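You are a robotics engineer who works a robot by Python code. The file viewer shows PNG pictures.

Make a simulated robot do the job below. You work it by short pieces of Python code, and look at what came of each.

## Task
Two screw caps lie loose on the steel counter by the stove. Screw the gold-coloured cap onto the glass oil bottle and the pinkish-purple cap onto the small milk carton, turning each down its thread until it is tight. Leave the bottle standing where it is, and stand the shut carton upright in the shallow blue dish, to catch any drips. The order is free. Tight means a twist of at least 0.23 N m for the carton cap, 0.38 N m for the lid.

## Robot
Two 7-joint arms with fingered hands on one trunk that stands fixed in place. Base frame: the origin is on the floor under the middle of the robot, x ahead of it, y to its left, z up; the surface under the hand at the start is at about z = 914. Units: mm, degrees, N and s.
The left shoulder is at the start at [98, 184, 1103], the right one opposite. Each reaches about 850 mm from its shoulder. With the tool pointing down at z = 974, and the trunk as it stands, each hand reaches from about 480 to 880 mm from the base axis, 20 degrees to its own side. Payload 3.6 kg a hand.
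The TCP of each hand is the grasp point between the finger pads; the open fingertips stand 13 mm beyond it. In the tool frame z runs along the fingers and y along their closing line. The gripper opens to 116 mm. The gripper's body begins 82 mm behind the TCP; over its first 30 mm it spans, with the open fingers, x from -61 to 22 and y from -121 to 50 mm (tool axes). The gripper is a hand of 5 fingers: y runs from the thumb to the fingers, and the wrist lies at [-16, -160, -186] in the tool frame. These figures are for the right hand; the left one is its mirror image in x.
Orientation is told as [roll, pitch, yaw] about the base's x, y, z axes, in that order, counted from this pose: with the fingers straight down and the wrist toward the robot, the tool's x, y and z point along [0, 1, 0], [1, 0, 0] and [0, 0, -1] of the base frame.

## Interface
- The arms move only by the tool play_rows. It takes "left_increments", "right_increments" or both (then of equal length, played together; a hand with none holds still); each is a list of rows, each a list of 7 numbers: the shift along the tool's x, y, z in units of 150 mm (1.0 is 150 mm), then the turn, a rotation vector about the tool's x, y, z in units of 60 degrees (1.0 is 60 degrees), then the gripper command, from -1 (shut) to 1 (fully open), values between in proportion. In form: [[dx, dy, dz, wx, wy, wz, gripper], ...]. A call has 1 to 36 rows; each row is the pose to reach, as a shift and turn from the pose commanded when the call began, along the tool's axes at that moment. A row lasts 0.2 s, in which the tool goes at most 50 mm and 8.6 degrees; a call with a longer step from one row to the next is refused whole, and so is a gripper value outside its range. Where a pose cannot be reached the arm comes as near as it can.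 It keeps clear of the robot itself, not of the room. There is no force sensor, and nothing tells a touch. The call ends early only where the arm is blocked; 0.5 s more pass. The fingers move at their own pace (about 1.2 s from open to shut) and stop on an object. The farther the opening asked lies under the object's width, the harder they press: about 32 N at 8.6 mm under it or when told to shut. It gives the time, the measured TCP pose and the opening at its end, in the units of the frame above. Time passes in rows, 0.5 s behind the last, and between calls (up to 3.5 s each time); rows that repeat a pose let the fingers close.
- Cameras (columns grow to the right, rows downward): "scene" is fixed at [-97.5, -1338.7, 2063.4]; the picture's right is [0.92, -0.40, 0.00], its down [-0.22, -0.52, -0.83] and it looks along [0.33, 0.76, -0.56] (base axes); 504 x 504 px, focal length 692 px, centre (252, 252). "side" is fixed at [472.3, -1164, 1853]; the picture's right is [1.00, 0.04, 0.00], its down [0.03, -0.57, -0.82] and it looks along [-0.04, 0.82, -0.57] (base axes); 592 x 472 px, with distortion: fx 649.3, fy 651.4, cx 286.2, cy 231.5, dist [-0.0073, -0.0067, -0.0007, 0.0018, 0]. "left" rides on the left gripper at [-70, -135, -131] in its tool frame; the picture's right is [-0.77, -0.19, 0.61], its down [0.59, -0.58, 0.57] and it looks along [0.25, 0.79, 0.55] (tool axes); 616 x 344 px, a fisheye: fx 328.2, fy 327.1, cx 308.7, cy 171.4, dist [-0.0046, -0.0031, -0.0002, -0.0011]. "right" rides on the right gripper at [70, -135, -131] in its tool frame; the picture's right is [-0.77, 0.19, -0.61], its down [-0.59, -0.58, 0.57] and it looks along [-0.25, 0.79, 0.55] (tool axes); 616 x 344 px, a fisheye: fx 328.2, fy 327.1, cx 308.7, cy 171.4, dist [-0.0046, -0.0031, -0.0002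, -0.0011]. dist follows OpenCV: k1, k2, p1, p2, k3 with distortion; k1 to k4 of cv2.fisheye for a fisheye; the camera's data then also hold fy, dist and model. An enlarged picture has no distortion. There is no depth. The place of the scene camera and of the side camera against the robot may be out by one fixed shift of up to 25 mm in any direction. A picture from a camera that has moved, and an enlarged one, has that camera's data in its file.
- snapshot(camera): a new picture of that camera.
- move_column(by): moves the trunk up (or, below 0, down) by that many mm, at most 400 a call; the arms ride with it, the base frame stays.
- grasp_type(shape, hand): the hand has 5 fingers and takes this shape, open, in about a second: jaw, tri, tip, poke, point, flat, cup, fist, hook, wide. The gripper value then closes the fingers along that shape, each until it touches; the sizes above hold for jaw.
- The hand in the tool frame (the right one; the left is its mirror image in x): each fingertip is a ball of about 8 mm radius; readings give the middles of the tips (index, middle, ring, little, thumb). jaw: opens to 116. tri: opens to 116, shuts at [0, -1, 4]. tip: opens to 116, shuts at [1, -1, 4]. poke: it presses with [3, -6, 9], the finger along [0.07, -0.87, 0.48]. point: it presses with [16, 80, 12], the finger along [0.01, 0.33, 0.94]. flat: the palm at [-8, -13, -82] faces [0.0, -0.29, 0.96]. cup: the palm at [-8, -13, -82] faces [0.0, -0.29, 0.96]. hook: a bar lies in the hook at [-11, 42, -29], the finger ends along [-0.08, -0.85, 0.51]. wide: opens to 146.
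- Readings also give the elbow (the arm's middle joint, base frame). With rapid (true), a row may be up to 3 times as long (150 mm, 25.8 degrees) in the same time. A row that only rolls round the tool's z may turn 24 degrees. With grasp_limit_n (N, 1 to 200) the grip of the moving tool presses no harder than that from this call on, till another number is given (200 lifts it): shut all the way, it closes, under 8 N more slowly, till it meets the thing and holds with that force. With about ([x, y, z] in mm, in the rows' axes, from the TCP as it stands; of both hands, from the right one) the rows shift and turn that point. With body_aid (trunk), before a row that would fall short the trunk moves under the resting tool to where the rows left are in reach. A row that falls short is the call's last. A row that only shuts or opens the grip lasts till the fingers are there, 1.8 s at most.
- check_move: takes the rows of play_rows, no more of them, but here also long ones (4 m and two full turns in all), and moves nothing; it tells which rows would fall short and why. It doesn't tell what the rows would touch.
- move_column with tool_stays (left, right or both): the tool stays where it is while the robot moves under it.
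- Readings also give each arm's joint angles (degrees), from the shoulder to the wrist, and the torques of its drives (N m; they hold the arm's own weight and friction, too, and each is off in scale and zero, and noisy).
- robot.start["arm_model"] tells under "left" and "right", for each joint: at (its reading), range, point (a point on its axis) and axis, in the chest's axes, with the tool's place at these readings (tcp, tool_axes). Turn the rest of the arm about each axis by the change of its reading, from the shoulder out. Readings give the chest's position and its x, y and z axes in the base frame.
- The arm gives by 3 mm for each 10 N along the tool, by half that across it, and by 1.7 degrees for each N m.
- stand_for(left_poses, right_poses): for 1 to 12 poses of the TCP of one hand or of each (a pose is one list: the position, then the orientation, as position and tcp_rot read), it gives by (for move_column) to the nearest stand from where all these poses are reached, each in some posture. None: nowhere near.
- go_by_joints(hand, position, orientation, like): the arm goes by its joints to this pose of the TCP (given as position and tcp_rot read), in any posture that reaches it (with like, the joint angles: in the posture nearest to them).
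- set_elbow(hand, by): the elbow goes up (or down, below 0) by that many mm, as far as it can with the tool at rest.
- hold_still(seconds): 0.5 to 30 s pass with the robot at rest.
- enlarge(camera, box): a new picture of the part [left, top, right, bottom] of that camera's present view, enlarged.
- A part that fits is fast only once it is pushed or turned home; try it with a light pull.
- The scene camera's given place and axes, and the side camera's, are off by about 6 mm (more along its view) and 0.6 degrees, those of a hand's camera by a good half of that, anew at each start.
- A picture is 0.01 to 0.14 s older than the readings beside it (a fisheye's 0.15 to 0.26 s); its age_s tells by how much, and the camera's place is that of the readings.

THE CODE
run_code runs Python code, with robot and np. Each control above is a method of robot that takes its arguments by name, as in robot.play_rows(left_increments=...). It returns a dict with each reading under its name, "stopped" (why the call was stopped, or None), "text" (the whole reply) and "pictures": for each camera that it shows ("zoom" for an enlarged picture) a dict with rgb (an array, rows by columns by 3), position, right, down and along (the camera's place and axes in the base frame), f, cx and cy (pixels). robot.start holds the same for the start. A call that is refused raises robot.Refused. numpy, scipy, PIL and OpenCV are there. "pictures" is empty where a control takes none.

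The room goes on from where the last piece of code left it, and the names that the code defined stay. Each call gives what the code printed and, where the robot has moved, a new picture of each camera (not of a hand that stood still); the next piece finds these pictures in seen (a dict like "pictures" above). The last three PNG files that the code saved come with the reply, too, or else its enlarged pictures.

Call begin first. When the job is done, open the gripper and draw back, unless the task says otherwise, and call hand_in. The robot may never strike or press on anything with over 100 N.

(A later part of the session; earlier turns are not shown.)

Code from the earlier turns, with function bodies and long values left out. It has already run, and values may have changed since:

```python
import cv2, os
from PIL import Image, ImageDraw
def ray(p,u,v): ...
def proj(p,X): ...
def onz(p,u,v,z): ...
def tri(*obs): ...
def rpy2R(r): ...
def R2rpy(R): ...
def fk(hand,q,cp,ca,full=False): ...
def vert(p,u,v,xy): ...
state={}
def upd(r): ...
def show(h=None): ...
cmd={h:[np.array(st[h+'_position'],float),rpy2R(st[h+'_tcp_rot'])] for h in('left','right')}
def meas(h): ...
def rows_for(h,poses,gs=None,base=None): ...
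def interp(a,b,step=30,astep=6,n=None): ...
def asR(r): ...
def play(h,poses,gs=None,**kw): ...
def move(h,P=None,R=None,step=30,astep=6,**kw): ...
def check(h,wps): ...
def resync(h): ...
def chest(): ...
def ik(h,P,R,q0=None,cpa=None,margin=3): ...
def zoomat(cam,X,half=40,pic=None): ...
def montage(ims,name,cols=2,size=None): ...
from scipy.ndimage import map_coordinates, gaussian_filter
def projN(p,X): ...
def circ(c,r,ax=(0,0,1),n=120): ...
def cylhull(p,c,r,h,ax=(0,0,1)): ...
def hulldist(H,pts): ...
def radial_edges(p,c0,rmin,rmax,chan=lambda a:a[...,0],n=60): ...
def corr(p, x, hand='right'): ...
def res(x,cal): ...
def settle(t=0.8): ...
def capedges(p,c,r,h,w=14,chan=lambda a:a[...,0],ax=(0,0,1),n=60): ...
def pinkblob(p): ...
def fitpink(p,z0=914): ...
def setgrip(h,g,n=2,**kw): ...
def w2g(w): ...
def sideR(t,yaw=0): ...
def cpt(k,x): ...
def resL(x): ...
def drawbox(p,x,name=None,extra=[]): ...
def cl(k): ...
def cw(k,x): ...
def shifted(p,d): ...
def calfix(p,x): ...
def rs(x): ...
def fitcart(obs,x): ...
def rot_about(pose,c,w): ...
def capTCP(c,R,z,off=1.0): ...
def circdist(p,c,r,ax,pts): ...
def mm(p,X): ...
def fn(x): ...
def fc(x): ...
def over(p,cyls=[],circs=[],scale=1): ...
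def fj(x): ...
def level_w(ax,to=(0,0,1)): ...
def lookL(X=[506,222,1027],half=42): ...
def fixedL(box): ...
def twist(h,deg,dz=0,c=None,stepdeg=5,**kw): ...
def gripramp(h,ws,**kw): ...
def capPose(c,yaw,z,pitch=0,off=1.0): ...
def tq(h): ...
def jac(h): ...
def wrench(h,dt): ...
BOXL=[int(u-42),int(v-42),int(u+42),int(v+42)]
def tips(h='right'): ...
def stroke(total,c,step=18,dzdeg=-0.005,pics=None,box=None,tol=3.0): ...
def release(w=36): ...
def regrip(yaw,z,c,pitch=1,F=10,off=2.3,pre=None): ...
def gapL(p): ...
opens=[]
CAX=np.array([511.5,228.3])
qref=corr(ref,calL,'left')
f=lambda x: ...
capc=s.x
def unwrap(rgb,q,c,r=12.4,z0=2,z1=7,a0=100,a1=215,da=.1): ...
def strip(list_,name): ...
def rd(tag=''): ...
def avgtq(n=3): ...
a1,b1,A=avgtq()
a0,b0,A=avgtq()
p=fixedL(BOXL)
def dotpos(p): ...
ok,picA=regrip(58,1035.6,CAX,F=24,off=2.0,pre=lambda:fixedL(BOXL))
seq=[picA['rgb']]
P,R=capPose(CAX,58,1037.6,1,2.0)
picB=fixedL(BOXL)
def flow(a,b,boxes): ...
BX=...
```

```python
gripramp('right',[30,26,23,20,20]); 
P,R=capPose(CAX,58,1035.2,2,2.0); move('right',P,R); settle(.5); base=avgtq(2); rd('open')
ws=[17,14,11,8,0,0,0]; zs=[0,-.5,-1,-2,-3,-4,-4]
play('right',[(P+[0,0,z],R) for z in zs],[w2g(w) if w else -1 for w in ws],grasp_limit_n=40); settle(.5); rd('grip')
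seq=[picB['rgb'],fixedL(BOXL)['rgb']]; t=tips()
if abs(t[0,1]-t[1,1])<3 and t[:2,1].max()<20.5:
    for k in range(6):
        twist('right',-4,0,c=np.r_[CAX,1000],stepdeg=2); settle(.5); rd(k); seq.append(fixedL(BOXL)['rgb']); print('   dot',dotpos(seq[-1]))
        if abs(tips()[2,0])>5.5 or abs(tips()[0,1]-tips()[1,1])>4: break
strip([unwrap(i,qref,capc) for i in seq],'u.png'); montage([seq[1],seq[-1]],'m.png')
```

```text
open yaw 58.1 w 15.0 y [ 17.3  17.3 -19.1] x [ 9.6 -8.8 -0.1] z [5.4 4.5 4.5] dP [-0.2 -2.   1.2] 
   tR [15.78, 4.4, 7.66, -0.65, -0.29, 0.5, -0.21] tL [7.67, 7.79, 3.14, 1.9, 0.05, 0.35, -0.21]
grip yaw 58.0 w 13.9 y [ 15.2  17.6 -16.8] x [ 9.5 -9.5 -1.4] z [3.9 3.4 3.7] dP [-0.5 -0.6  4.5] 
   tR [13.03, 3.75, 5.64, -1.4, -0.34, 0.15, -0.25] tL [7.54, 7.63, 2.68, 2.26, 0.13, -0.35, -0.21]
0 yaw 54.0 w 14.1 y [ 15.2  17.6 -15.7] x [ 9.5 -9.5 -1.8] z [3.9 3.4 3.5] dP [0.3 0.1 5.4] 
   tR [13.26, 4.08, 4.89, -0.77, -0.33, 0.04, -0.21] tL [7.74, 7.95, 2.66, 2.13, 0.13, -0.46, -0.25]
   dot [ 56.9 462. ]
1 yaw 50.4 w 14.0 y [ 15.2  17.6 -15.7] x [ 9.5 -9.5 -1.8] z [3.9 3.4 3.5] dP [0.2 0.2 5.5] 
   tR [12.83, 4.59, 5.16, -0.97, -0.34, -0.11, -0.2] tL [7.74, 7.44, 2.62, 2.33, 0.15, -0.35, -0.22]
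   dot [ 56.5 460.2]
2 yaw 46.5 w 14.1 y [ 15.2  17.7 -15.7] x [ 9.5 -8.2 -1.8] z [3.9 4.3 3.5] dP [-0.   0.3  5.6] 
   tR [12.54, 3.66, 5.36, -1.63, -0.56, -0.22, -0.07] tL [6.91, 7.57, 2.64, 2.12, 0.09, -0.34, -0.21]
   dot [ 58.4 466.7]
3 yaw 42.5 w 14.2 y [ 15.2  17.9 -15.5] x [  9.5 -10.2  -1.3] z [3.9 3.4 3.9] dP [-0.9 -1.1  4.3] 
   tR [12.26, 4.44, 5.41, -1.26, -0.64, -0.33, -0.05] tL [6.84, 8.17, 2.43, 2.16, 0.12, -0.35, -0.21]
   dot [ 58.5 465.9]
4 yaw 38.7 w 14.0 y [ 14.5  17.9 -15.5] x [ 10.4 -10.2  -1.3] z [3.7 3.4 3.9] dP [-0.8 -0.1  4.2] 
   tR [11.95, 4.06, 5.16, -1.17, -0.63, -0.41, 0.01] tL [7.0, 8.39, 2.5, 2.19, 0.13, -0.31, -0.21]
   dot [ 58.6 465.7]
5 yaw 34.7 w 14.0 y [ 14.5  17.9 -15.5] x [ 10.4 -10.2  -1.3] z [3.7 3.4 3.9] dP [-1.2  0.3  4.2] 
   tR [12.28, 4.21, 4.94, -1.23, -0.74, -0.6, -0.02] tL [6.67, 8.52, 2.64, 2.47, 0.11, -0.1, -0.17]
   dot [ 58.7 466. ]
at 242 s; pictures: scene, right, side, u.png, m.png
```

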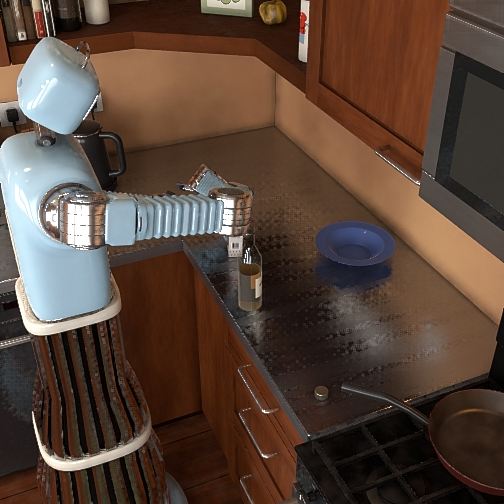

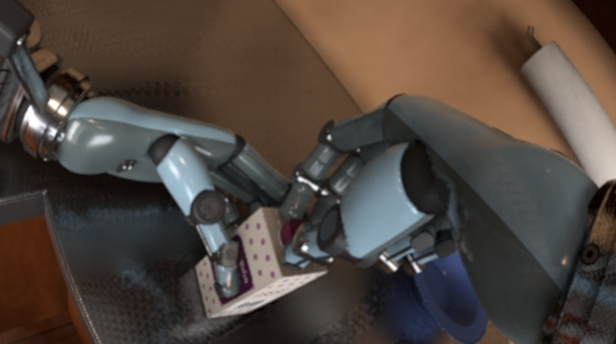

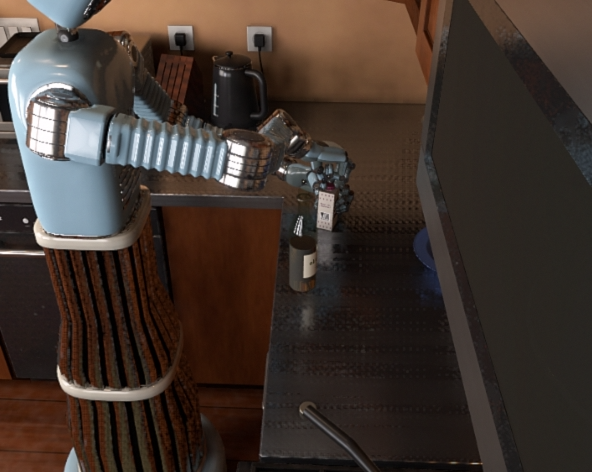

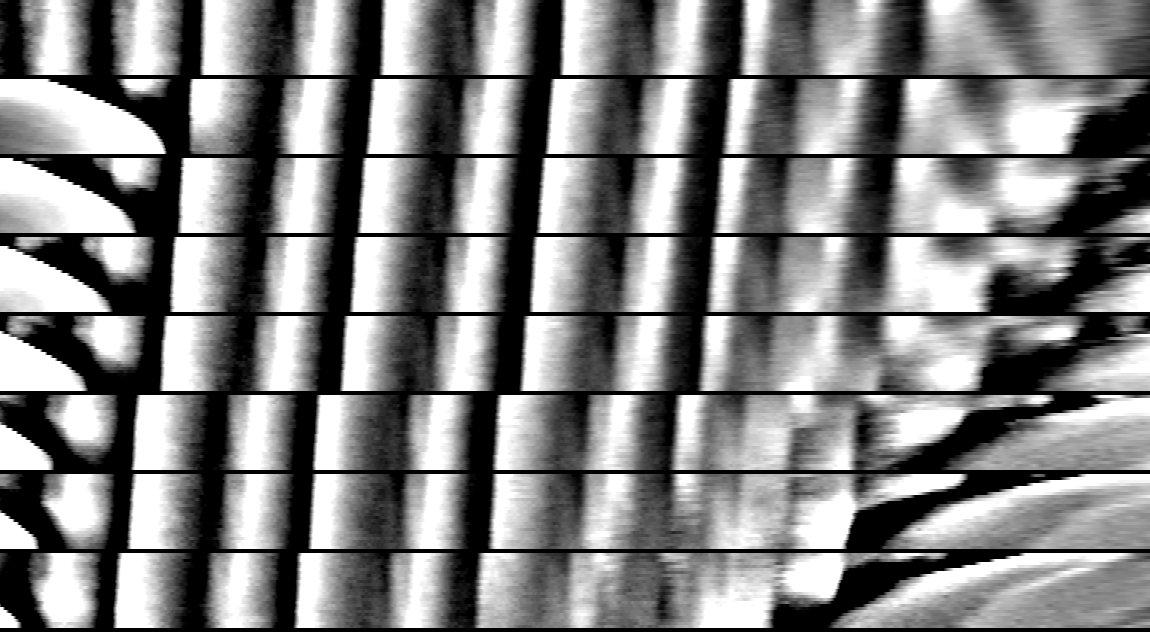

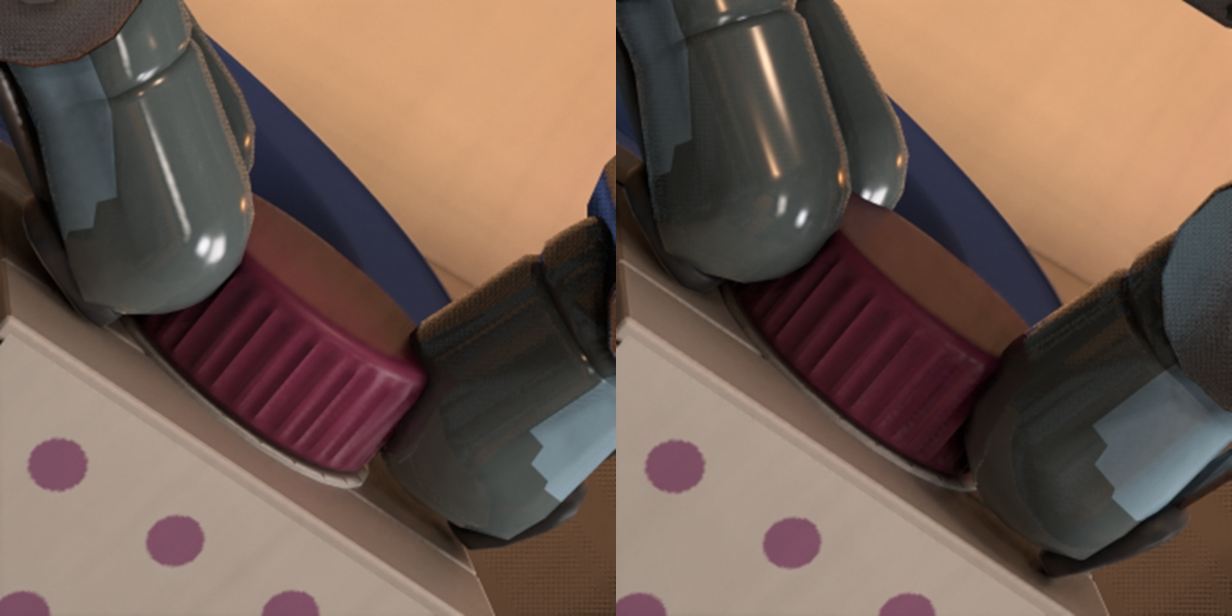

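```python
def ribshift(a,b,lo=-150,hi=40,c0=260,c1=700):
    def pr(i):
        l=np.log(unwrap(i,qref,capc)+10).mean(0); return l-gaussian_filter(l,60)
    pa,pb=pr(a),pr(b); sh=np.arange(lo,hi); cc=[np.corrcoef(pa[c0:c1],pb[c0+s:c1+s])[0,1] for s in sh]
    k=int(np.argmax(cc)); return sh[k]/10,round(cc[k],2)
def net(a,b):
    rs,cc=ribshift(a,b); f=flow(a,b,dict(dot1=(60,470,42),dot2=(177,545,42),captopL=(205,190,25),flangeL=(115,290,22)))
    e=np.array([.78,.63]); tr=(np.array(f['captopL'][:2])@e+np.array(f['flangeL'][:2])@e)/2; dt=(np.array(f['dot1'][:2])@e+np.array(f['dot2'][:2])@e)/2
    return round(rs-tr/14.6/12.4*57.3-(dt-tr*1.12)/6.2,1),cc
move('right',cmd['right'][0]+[0,0,-2]); settle(.5); rd('more press')
twist('right',-24,0,c=np.r_[CAX,1000],stepdeg=8); rd('fast'); settle(.5); rd('rest'); a1=avgtq(2)
def backoff():
    P,R=cmd['right']; z=1036.5-P[2]
    play('right',[(P+[0,0,z*k/4],R) for k in range(1,5)]); release(); move('right',cmd['right'][0]+[0,0,2])
def toview():
    P,R=capPose(CAX,58,1038,1,2.0); move('right',P,R,step=5); move('right',P-[0,0,2],R); settle(.6); return fixedL(BOXL)
backoff(); a0=avgtq(2); print(np.round(a1[0]-a0[0],2).tolist(),np.round(wrench('right',a1[0]-a0[0]),2).tolist())
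picC=toview(); print(net(opens[-1]['rgb'],picA['rgb']),net(picA['rgb'],picB['rgb']),net(picB['rgb'],picC['rgb']))
strip([unwrap(i['rgb'],qref,capc) for i in (picA,picB,picC)],'u.png'); montage([picB['rgb'],picC['rgb']],'m.png')
```

```text
more press yaw 34.7 w 14.0 y [ 14.5  17.9 -15.5] x [ 10.4 -10.2  -1.3] z [3.7 3.4 3.9] dP [-2.4 -0.2  6.1] 
   tR [10.6, 4.91, 3.55, -1.9, -0.29, -0.72, -0.13] tL [6.95, 7.95, 2.72, 2.23, 0.17, -0.32, -0.2]
fast yaw 10.8 w 13.7 y [ 12.2  19.  -15.5] x [  8.9 -10.    0.8] z [3.6 3.9 4.4] dP [-0.8  1.6  7. ] 
   tR [8.4, 5.66, 2.97, -2.1, 0.24, -1.16, -0.2] tL [5.91, 8.68, 3.46, 1.59, 0.07, 0.25, -0.27]
rest yaw 10.7 w 13.6 y [ 12.3  19.4 -14. ] x [10.1 -9.4  3.2] z [4.2 3.6 4.1] dP [-0.7  1.4  7. ] 
   tR [9.0, 5.39, 3.48, -1.5, 0.37, -1.19, -0.3] tL [6.24, 8.48, 3.39, 1.69, 0.1, 0.2, -0.25]
[-5.58, 2.99, -3.86, -2.15, 1.98, -1.2, -0.26] [2.44, -5.5, -9.96, 0.07, 0.86, 0.21]
(np.float64(-7.9), np.float64(0.97)) (np.float64(-4.9), np.float64(0.98)) (np.float64(-0.5), np.float64(0.95))
at 254 s; pictures: scene, right, side, u.png, m.png
```

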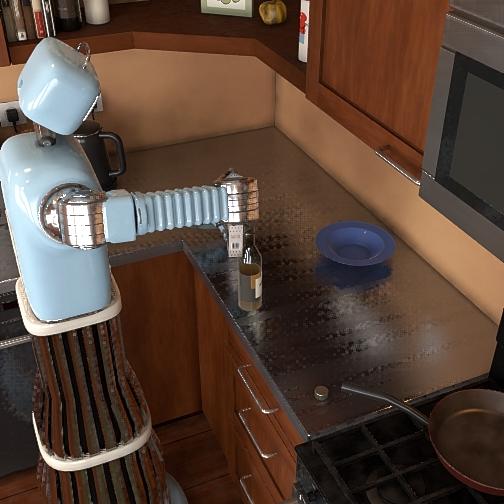

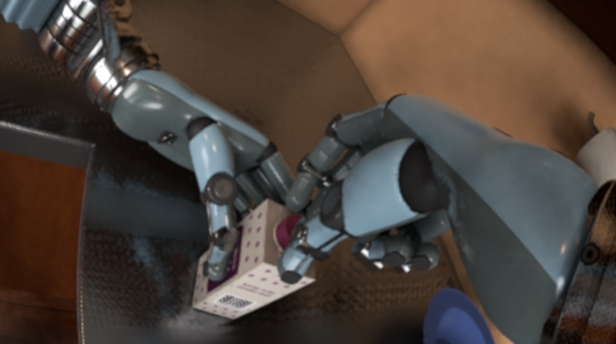

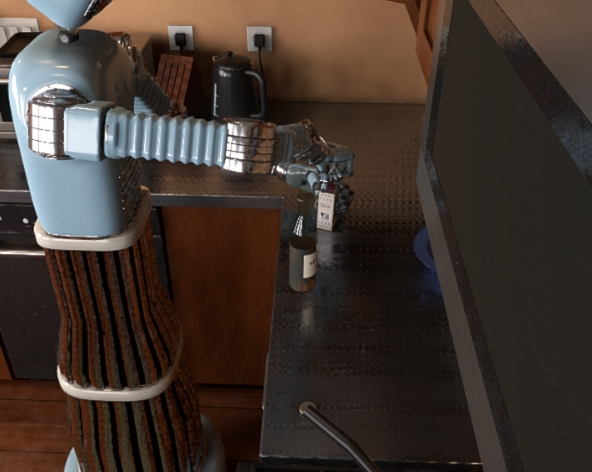

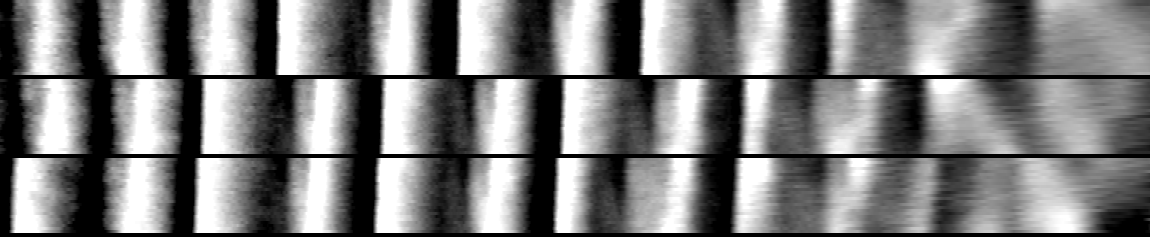

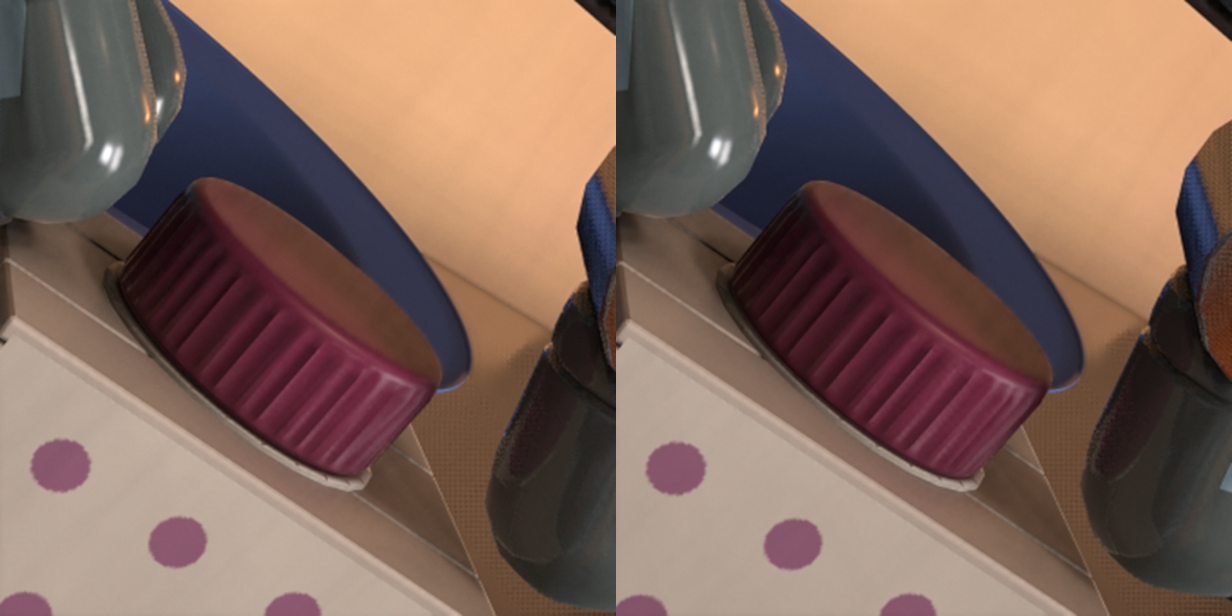

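```python
def lowgrip(yaw,c,F,pitch=1,zc=1033.0,off=2.0):
    P,R=capPose(c,yaw,1036.5,pitch,off); move('right',P,R); gripramp('right',[30,26,24,24])
    P,R=capPose(c,yaw,zc-.7,pitch,off); move('right',P,R,step=1.5); settle(.5); rd('down')
    P,R=capPose(c,yaw,zc,pitch,off); move('right',P,R)
    gripramp('right',[20,17,14,12,9,6,0,0],grasp_limit_n=F); settle(.5); rd('grip'); t=tips()
    return abs(t[0,1]-t[1,1])<3 and t[:2,1].max()<20.5
def pull(n,step,c,seq):
    tot=0
    for k in range(n):
        twist('right',-step,0,c=np.r_[c[:2],1000],stepdeg=3); rd(k); settle(.5); seq.append(fixedL(BOXL)['rgb']); s=ribshift(seq[-2],seq[-1],-90,30,230,560); tot+=s[0]; print('   ribs',s,round(tot,1),'dot',dotpos(seq[-1]),'j7 rest',state['right_joint torques'][6])
        if abs(tips()[2,0])>6 or abs(tips()[0,1]-tips()[1,1])>4.5: break
CAX=np.array([511.8,228.0])
ok=lowgrip(58,CAX,24); seq=[fixedL(BOXL)['rgb']]
if ok: pull(5,6,CAX,seq)
strip([unwrap(i,qref,capc) for i in [picC['rgb']]+seq],'u.png'); montage([seq[0],seq[-1]],'m.png')
```

```text
down yaw 58.1 w 25.5 y [ 20.5  20.4 -20.5] x [ 9.2 -9.8  0.6] z [4.6 5.  3.9] dP [-2.4 -1.5  4.3] 
   tR [14.44, 5.63, 6.45, -1.47, -0.5, 0.08, -0.28] tL [7.45, 8.85, 3.16, 1.53, -0.02, 0.56, -0.23]
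grip yaw 58.0 w 13.2 y [ 15.7  15.3 -16.5] x [ 9.3 -8.7 -0.9] z [5.5 4.1 4.1] dP [-0.1 -1.7  3. ] 
   tR [13.95, 4.29, 6.62, -1.04, -0.26, 0.25, -0.17] tL [7.82, 8.16, 3.55, 1.53, 0.12, 0.43, -0.18]
0 yaw 52.2 w 13.0 y [ 15.5  15.3 -16.9] x [ 9.7 -8.7 -1.6] z [5.3 4.1 3.6] dP [-0.4 -1.8  2.9] 
   tR [13.37, 3.13, 7.03, -0.29, -0.34, 0.25, 0.0] tL [8.55, 7.94, 3.33, 1.64, 0.18, 0.26, -0.2]
   ribs (np.float64(-0.1), np.float64(1.0)) -0.1 dot [ 55.6 475.9] j7 rest -0.08
1 yaw 46.4 w 12.3 y [ 15.5  15.3 -17.1] x [ 9.7 -9.4 -1.3] z [5.3 5.1 4.8] dP [ 0.1 -1.9  3.1] 
   tR [13.46, 2.1, 6.94, -0.44, -0.29, 0.3, 0.04] tL [8.32, 8.19, 3.21, 1.72, 0.16, 0.15, -0.22]
   ribs (np.float64(-0.7), np.float64(1.0)) -0.8 dot [ 55.  473.3] j7 rest 0.02
2 yaw 40.5 w 12.2 y [ 15.5  15.3 -17.1] x [ 9.7 -9.4 -1.3] z [5.3 5.1 4.8] dP [ 0.5 -2.8  4. ] 
   tR [13.51, 2.85, 7.05, 0.03, -0.58, -0.07, 0.13] tL [8.41, 8.03, 3.14, 1.57, 0.23, 0.27, -0.18]
   ribs (np.float64(-0.4), np.float64(1.0)) -1.2 dot [ 54.  471.8] j7 rest 0.14
3 yaw 34.8 w 12.0 y [ 14.1  15.3 -17.2] x [ 9.7 -9.4 -2.2] z [4.3 5.1 3.9] dP [ 0.5 -2.4  4. ] 
   tR [13.32, 2.94, 7.09, 0.65, -0.69, 0.0, 0.29] tL [8.42, 7.82, 2.96, 1.87, 0.27, 0.18, -0.16]
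   ribs (np.float64(-0.7), np.float64(1.0)) -1.9 dot [ 53.  469.1] j7 rest 0.25
4 yaw 28.6 w 12.7 y [ 13.9  16.2 -17.5] x [ 9.7 -9.6 -1.1] z [4.  3.9 4.1] dP [-0.2 -1.5  3.3] 
   tR [12.79, 2.82, 7.48, -0.16, -0.91, -0.34, 0.25] tL [8.11, 8.4, 2.89, 1.61, 0.21, 0.19, -0.13]
   ribs (np.float64(-0.2), np.float64(0.99)) -2.1 dot [ 53.1 467.1] j7 rest 0.17
at 267 s; pictures: scene, right, side, u.png, m.png
```

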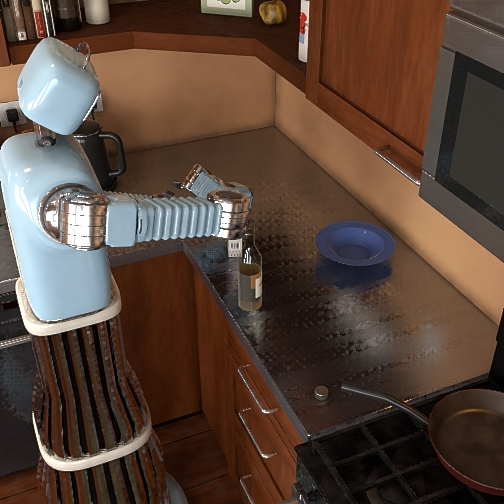

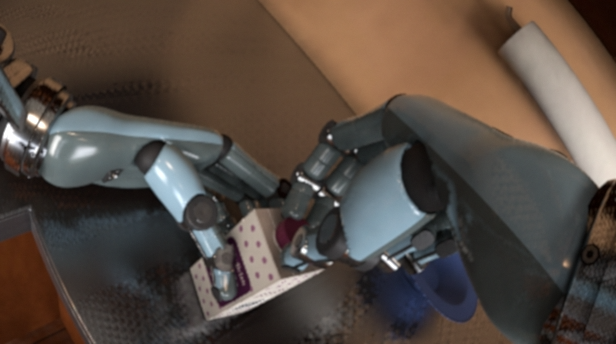

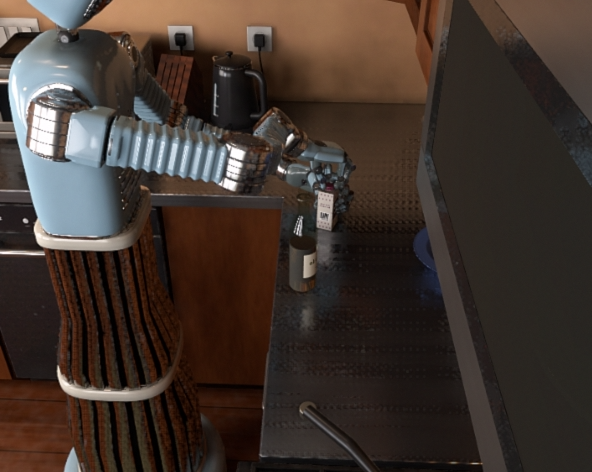

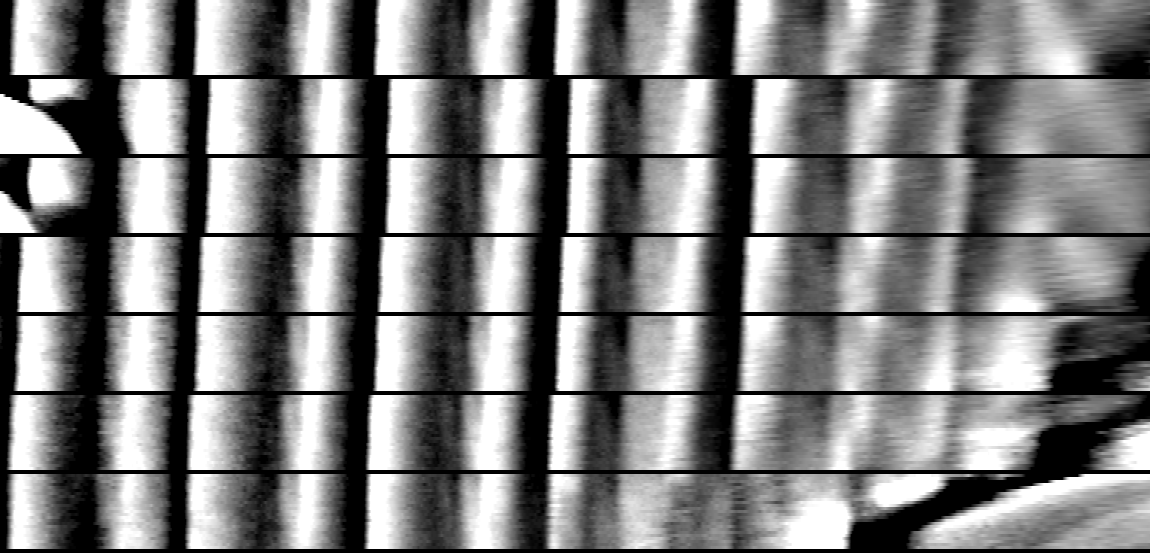

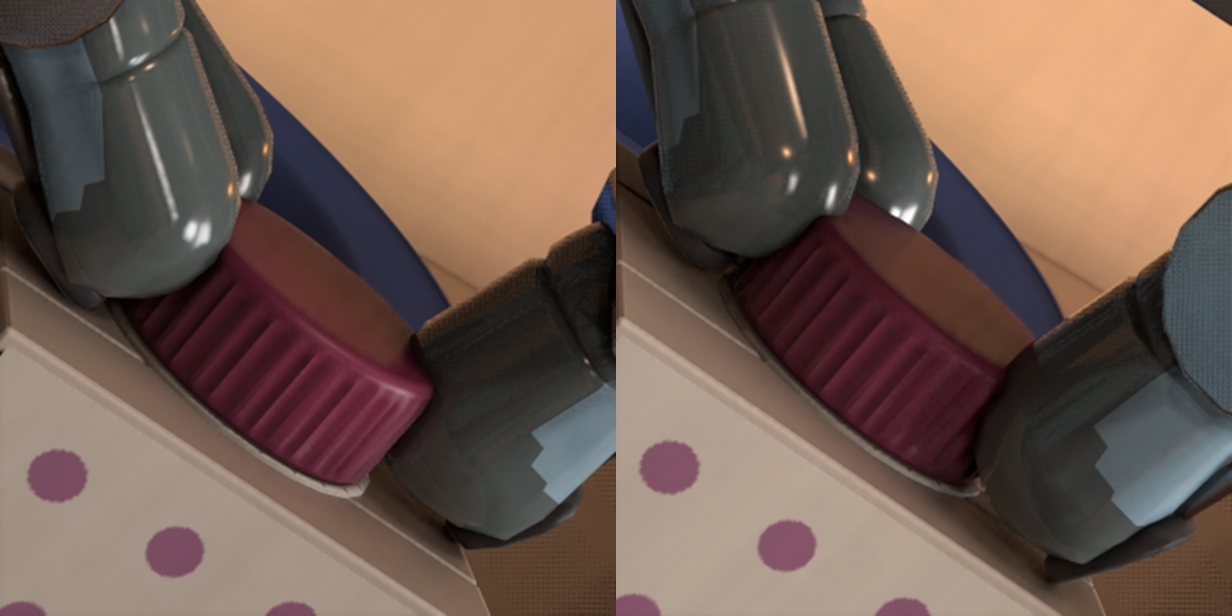

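```python
def wrench2(h,dt,sT=.15):
    J=jac(h); sig=np.array([.6,.6,.5,.4,.15,.15,.05]); A=np.vstack([J/sig[:,None],np.eye(6)[3:5]/sT]); b=np.r_[dt/sig,0,0]
    w=np.linalg.lstsq(A,b,rcond=None)[0]; return np.round(w,2).tolist(),round(float(np.sqrt(np.linalg.inv(A.T@A)[5,5])),2)
a1=avgtq(2); backoff(); twist('right',-2,0,c=np.r_[CAX,1000]); a0=avgtq(2); print(np.round(a1[0]-a0[0],2).tolist(),wrench2('right',a1[0]-a0[0]))
picD=toview(); print('net',net(picC['rgb'],picD['rgb']))
ok=lowgrip(58,CAX,32); seq=[fixedL(BOXL)['rgb']]
if ok:
    move('right',cmd['right'][0]+[0,0,-2])
    for k in range(2):
        twist('right',-16,0,c=np.r_[CAX,1000],stepdeg=8); rd(k); seq.append(fixedL(BOXL)['rgb'])
        if abs(tips()[2,0])>6 or abs(tips()[0,1]-tips()[1,1])>4.5: break
    a1=avgtq(1)
backoff(); twist('right',-2,0,c=np.r_[CAX,1000]); a0=avgtq(2); print(np.round(a1[0]-a0[0],2).tolist(),wrench2('right',a1[0]-a0[0]))
picE=toview(); print('net',net(picD['rgb'],picE['rgb']))
strip([unwrap(i,qref,capc) for i in [picC['rgb'],picD['rgb']]+seq+[picE['rgb']]],'u.png'); montage([picD['rgb'],picE['rgb']],'m.png')
```

```text
[-1.86, 0.35, -1.32, -0.25, 0.74, -0.32, 0.24] ([-0.75, -0.36, -3.46, 0.04, 0.04, -0.36], 0.13)
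net (np.float64(0.2), np.float64(1.0))
down yaw 58.1 w 25.9 y [ 20.3  19.  -21.2] x [10.  -9.9  0.3] z [3.7 4.1 4.2] dP [ 0.  -0.8  2. ] 
   tR [13.58, 4.77, 6.39, -0.76, -0.53, 0.02, -0.26] tL [7.53, 8.1, 3.63, 1.92, 0.17, 0.37, -0.21]
grip yaw 58.0 w 13.1 y [ 14.6  15.3 -16.3] x [10.6 -8.8 -0.9] z [4.3 5.3 4. ] dP [ 1.  -2.3  1.2] 
   tR [14.1, 3.6, 6.9, -0.07, -0.17, 0.33, -0.17] tL [7.96, 8.11, 3.37, 1.71, 0.15, 0.37, -0.21]
0 yaw 42.6 w 13.3 y [ 14.2  16.8 -16.6] x [10.1 -9.3 -3. ] z [3.7 5.2 3.2] dP [-1.5 -0.6  3.6] 
   tR [12.89, 2.38, 5.82, -0.42, -0.46, -0.13, 0.04] tL [8.43, 7.75, 2.92, 1.95, 0.28, 0.04, -0.18]
1 yaw 26.7 w 12.5 y [ 13.5  15.8 -16.3] x [10.3 -8.5 -5.6] z [3.6 5.2 3. ] dP [ 0.1 -0.1  4.5] 
   tR [12.43, 2.66, 6.08, -0.76, -0.36, -0.27, 0.2] tL [8.52, 8.07, 3.18, 1.71, 0.28, 0.27, -0.19]
[-2.52, 0.24, -2.35, -0.88, 1.28, -0.53, 0.25] ([-0.8, -0.5, -6.15, 0.01, 0.09, -0.45], 0.13)
net (np.float64(0.0), np.float64(1.0))
at 293 s; pictures: scene, right, side, u.png, m.png
```

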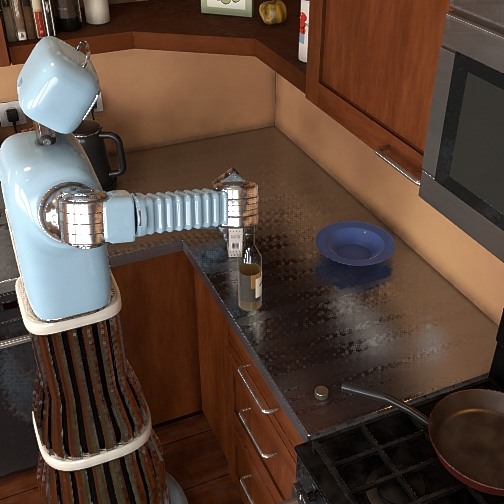

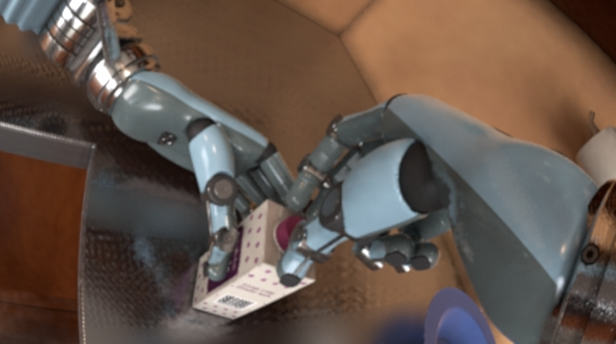

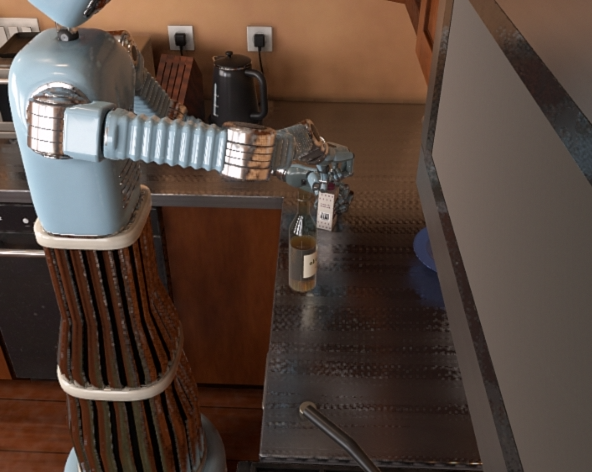

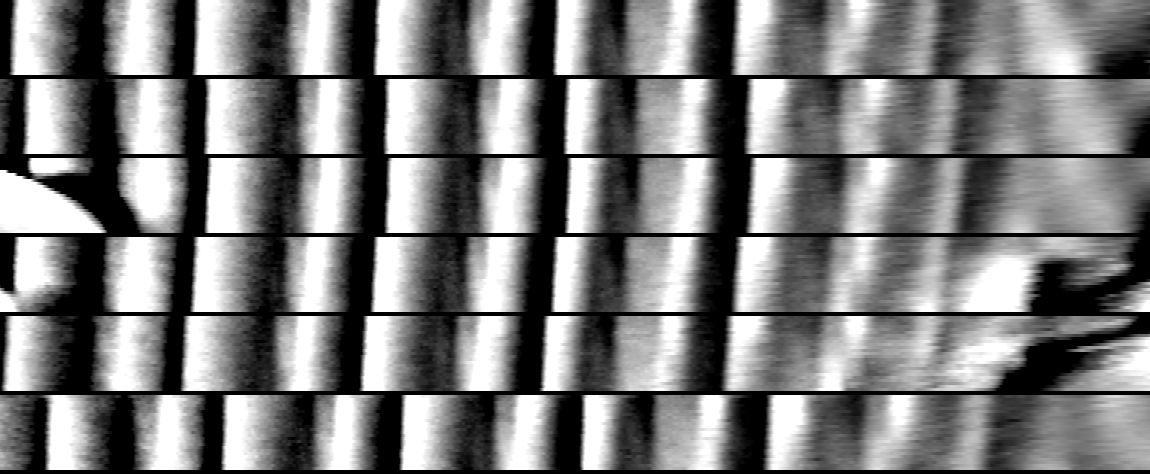

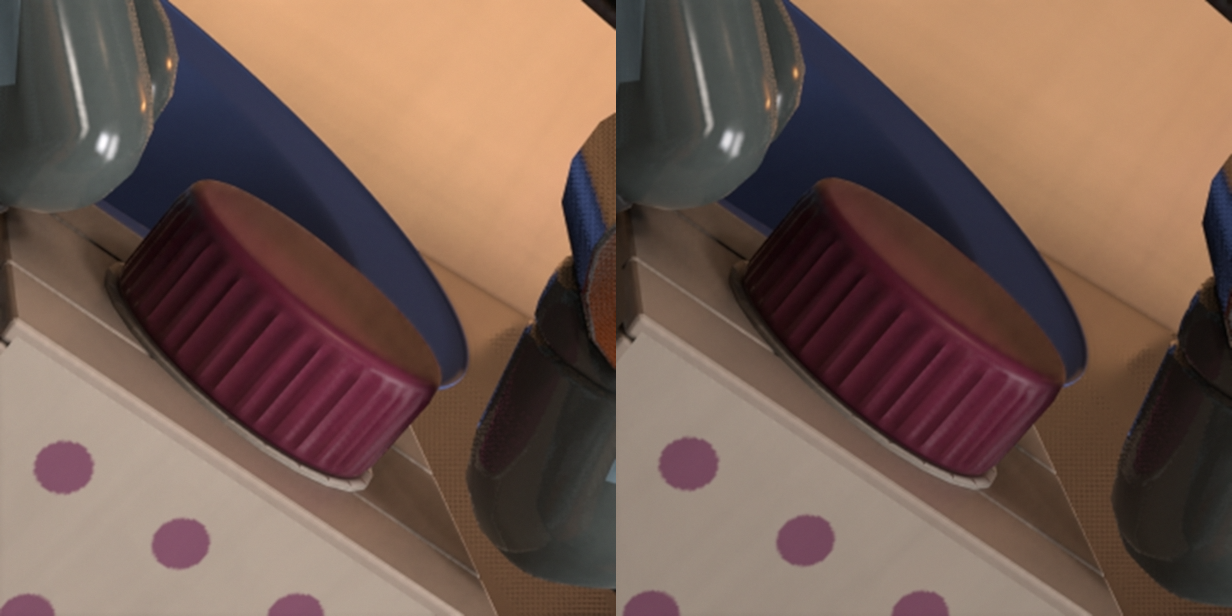

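```python
CAX=np.array([511.8,227.3])
gripramp('right',[30,26,23,20,20]); 
P,R=capPose(CAX,58,1036,2,2.0); move('right',P,R); settle(.5)
ws=[17,14,11,8,0,0,0,0]; zs=[0,-.5,-1,-2,-3,-4,-5,-6.5]
play('right',[(P+[0,0,z],R) for z in zs],[w2g(w) if w else -1 for w in ws],grasp_limit_n=40); settle(.5); rd('grip')
seq=[fixedL(BOXL)['rgb']]; t=tips()
if abs(t[0,1]-t[1,1])<3.5 and t[:2,1].max()<20.5:
    for k in range(4):
        twist('right',-12,0,c=np.r_[CAX,1000],stepdeg=6); rd(k); seq.append(fixedL(BOXL)['rgb'])
        if abs(tips()[2,0])>6 or abs(tips()[0,1]-tips()[1,1])>5: break
a1=avgtq(1); backoff(); twist('right',-2,0,c=np.r_[CAX,1000]); a0=avgtq(2); print(np.round(a1[0]-a0[0],2).tolist(),wrench2('right',a1[0]-a0[0]))
picF=toview(); print('net',net(picE['rgb'],picF['rgb']))
strip([unwrap(i,qref,capc) for i in [picE['rgb']]+seq+[picF['rgb']]],'u.png'); montage([seq[-1],picF['rgb']],'m.png')
```

```text
grip yaw 57.9 w 14.3 y [ 15.7  16.4 -16.6] x [10.3 -9.8 -1.3] z [3.6 4.  2.6] dP [ 0.9 -0.6  7.2] 
   tR [11.53, 4.24, 4.21, -1.6, -0.29, -0.31, -0.3] tL [7.14, 8.39, 2.67, 2.1, 0.03, -0.26, -0.27]
0 yaw 46.2 w 13.7 y [ 14.   16.5 -15.7] x [10.1 -8.9 -2.7] z [4.  4.2 2.7] dP [ 0.6 -0.6  5.6] 
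   tR [11.97, 2.89, 4.0, -1.41, -0.13, -0.5, -0.17] tL [7.55, 8.8, 2.63, 1.81, 0.0, -0.24, -0.26]
1 yaw 34.5 w 12.8 y [ 14.   16.5 -16.5] x [10.1 -8.9 -4.4] z [4.  4.2 2.9] dP [ 0.7 -0.4  5.2] 
   tR [11.64, 3.64, 5.31, -0.41, -0.63, -0.42, -0.03] tL [7.69, 8.8, 2.3, 1.87, 0.04, -0.2, -0.25]
2 yaw 23.1 w 13.0 y [ 13.4  18.2 -14.9] x [ 9.7 -9.2 -3.6] z [3.9 5.1 2.9] dP [-1.7  1.6  6.2] 
   tR [10.68, 4.91, 4.54, -1.58, -0.16, -1.03, -0.13] tL [7.33, 9.01, 2.73, 1.87, 0.05, 0.0, -0.26]
3 yaw 10.5 w 10.3 y [ 6.3 10.7 -0.7] x [ 6.8 -9.5  9.7] z [ 1.9  2.  -2.6] dP [0.2 1.6 4.9] 
   tR [9.58, 3.25, 3.04, -0.2, 1.05, -1.65, -0.62] tL [6.79, 10.17, 6.08, -0.69, 0.08, 2.79, 0.04]
[-6.02, 2.05, -4.53, -0.93, 2.88, -1.55, -0.48] ([-4.57, -8.2, -10.22, 0.05, 0.15, 0.17], 0.13)
net (np.float64(0.4), np.float64(1.0))
at 311 s; pictures: scene, left, side, u.png, m.png
```

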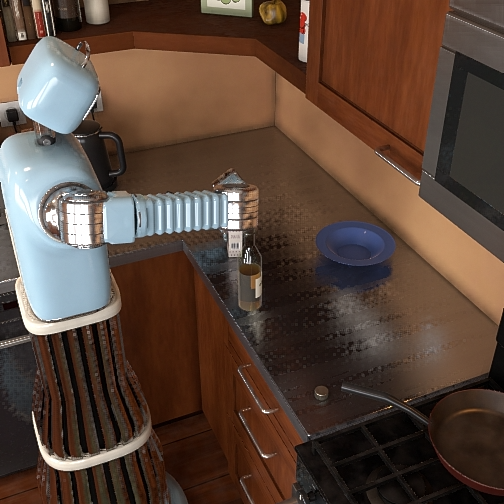

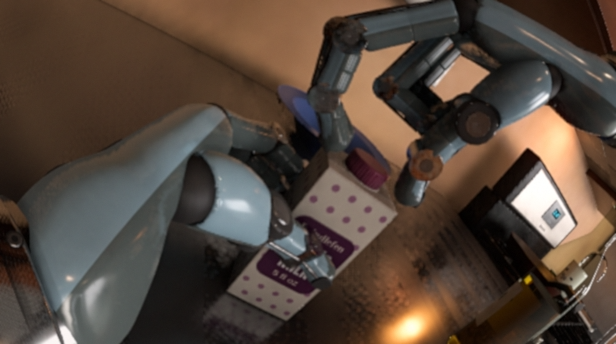

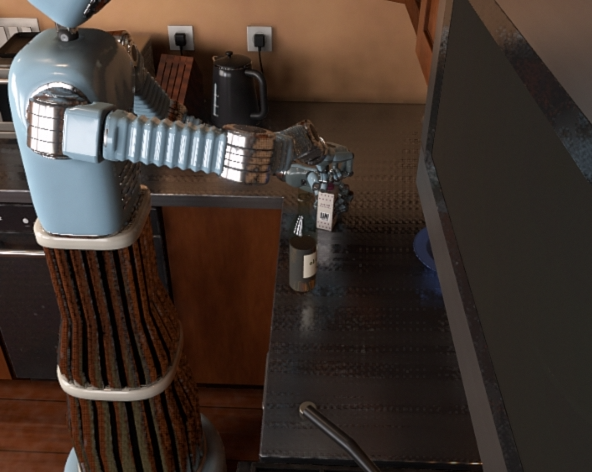

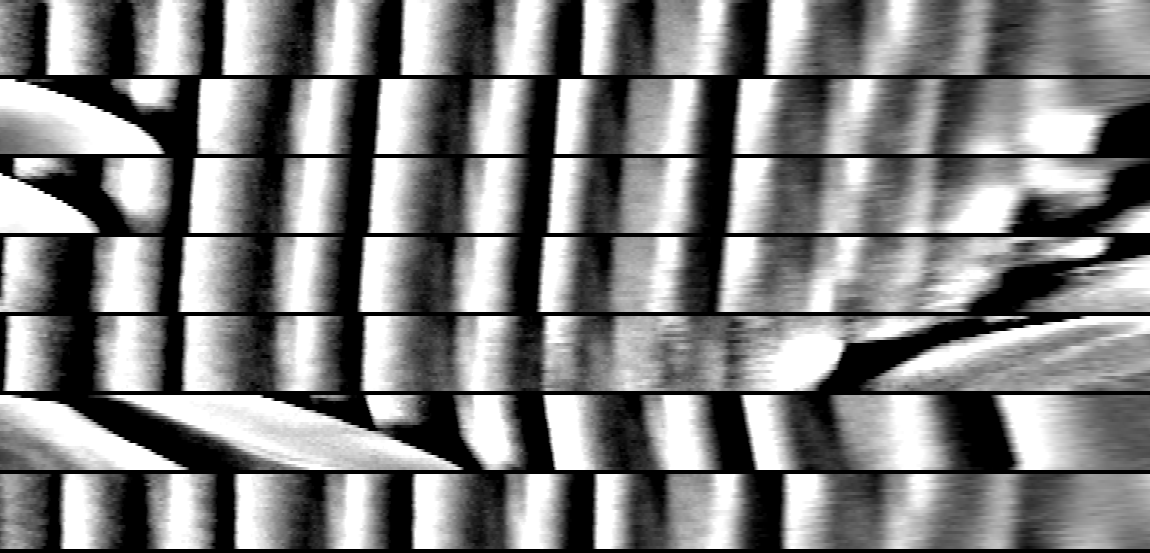

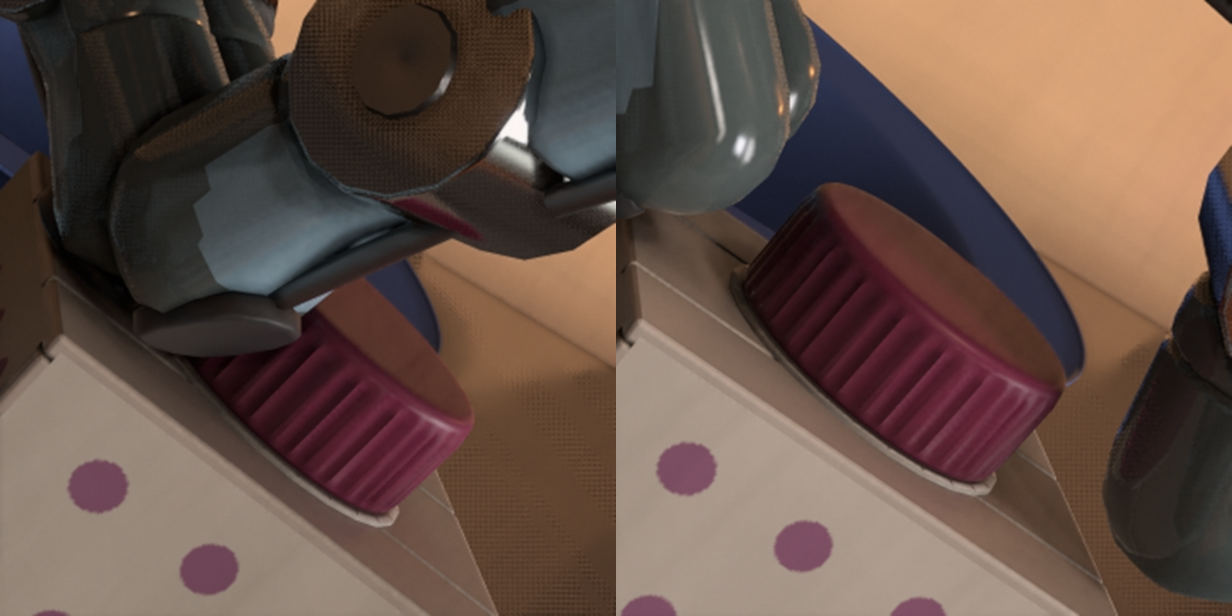

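```python
move('right',cmd['right'][0]+[0,0,16],step=6)
lc=zoomat('left',[506,222,985],105)
gripramp('right',[25,18,12,9,9,9],grasp_limit_n=200)
CAX=np.array([511.3,226.5])
P,R=capPose(CAX,50,1048,0,1.5); move('right',P,R); twist('right',-2,0,c=np.r_[CAX,1000]); base=avgtq(2); rd('free'); ims=[fixedL(BOXL)['rgb']]
for dz in(-4,-3,-3,-3):
    move('right',cmd['right'][0]+[0,0,dz],step=2); settle(.5); rd(round(cmd['right'][0][2],1)); print(wrench2('right',tq('right')-base[0])); ims.append(fixedL(BOXL)['rgb'])
montage([ims[0],ims[1],ims[-1],lc['rgb']],'m.png')
```

```text
free yaw 47.8 w 10.0 y [ 12.   11.7 -13.7] x [ 9.3 -9.8  0.6] z [3.7 3.7 3.9] dP [-0.5 -1.2  0.6] 
   tR [16.16, 4.27, 8.58, 0.04, -0.87, 0.51, -0.1] tL [8.19, 8.4, 3.63, 1.97, 0.15, 0.27, -0.32]
1044.0 yaw 47.8 w 9.5 y [ 11.8  11.7 -13.7] x [10.  -9.8  0.6] z [4.4 3.7 3.9] dP [ 0.3 -2.2  1.7] 
   tR [14.49, 3.23, 7.67, 0.11, -0.7, 0.44, -0.08] tL [8.73, 7.91, 3.56, 2.28, 0.26, 0.13, -0.27]
([-0.1, 1.3, -3.08, -0.02, -0.03, -0.04], 0.14)
1041.0 yaw 48.0 w 9.7 y [ 12.5  11.7 -13.7] x [ 9.  -9.8  0.6] z [3.8 3.7 3.9] dP [-1.5 -1.7  5. ] 
   tR [12.36, 3.71, 6.01, -0.22, -0.4, 0.09, -0.24] tL [9.13, 7.88, 3.45, 2.77, 0.39, 0.0, -0.24]
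([0.11, 0.34, -6.85, 0.03, 0.02, 0.15], 0.14)
1038.0 yaw 47.9 w 9.7 y [ 10.8  11.7 -13.7] x [ 9.  -9.8  0.6] z [3.5 3.7 3.9] dP [-1.4 -2.3  6.6] 
   tR [10.48, 2.68, 3.36, -0.57, -0.07, -0.29, -0.4] tL [9.97, 7.84, 3.59, 3.06, 0.54, -0.35, -0.21]
([0.96, 1.74, -13.11, -0.02, 0.01, 0.27], 0.14)
!! off by 11.117934598937904 0.7277221494583653
clock: 321.4
left_position: [504.3, 228.3, 973.4]
left_tcp_rot: [-75.2, -1.1, -0.6]
left_width: 36.1
left_shape: jaw
left_fingertips: [[-9.2, 28.3, 6.0], [9.4, 29.0, 5.1], [27.4, 32.5, -0.9], [43.9, 23.1, -16.6], [1.1, -23.6, 4.9]]
left_joint angles: [6.5, 39.2, -13.5, 67.8, 140.4, -43.9, -31.4]
left_joint torques: [9.68, 7.34, 3.57, 3.71, 0.66, -0.5, -0.2]
left_elbow: [82.5, 384.7, 1122.5]
right_position: [510.7, 224.9, 1046.1]
right_tcp_rot: [0.4, -0.6, 47.9]
right_width: 9.6
right_shape: tri
right_fingertips: [[9.0, 10.8, 3.5], [-9.8, 11.7, 3.7], [-25.6, -26.1, -50.9], [-36.6, -29.0, -60.3]
Traceback (most recent call last):
  File "code55", line 7, in <module>
    move('right',cmd['right'][0]+[0,0,dz],step=2); settle(.5); rd(round(cmd['right'][0][2],1)); print(wrench2('right',tq('right')-base[0])); ims.append(fixedL(BOXL)['rgb'])
    ~~~~^^^^^^^^^^^^^^^^^^^^^^^^^^^^^^^^^^^^^^^^^
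  File "code4", line 50, in move
    return play(h,interp(cmd[h],(P,R),step,astep),**kw)
  File "code4", line 46, in play
    print('!! off by',e,ea); print(r['text'][:600]); raise RuntimeError('move fell short')
                                                     ^^^^^^^^^^^^^^^^^^^^^^^^^^^^^^^^^^^^^
RuntimeError: move fell short
at 321 s; pictures: scene, right, side, 542_zoom.png, 545_zoom.png, 548_zoom.png
```

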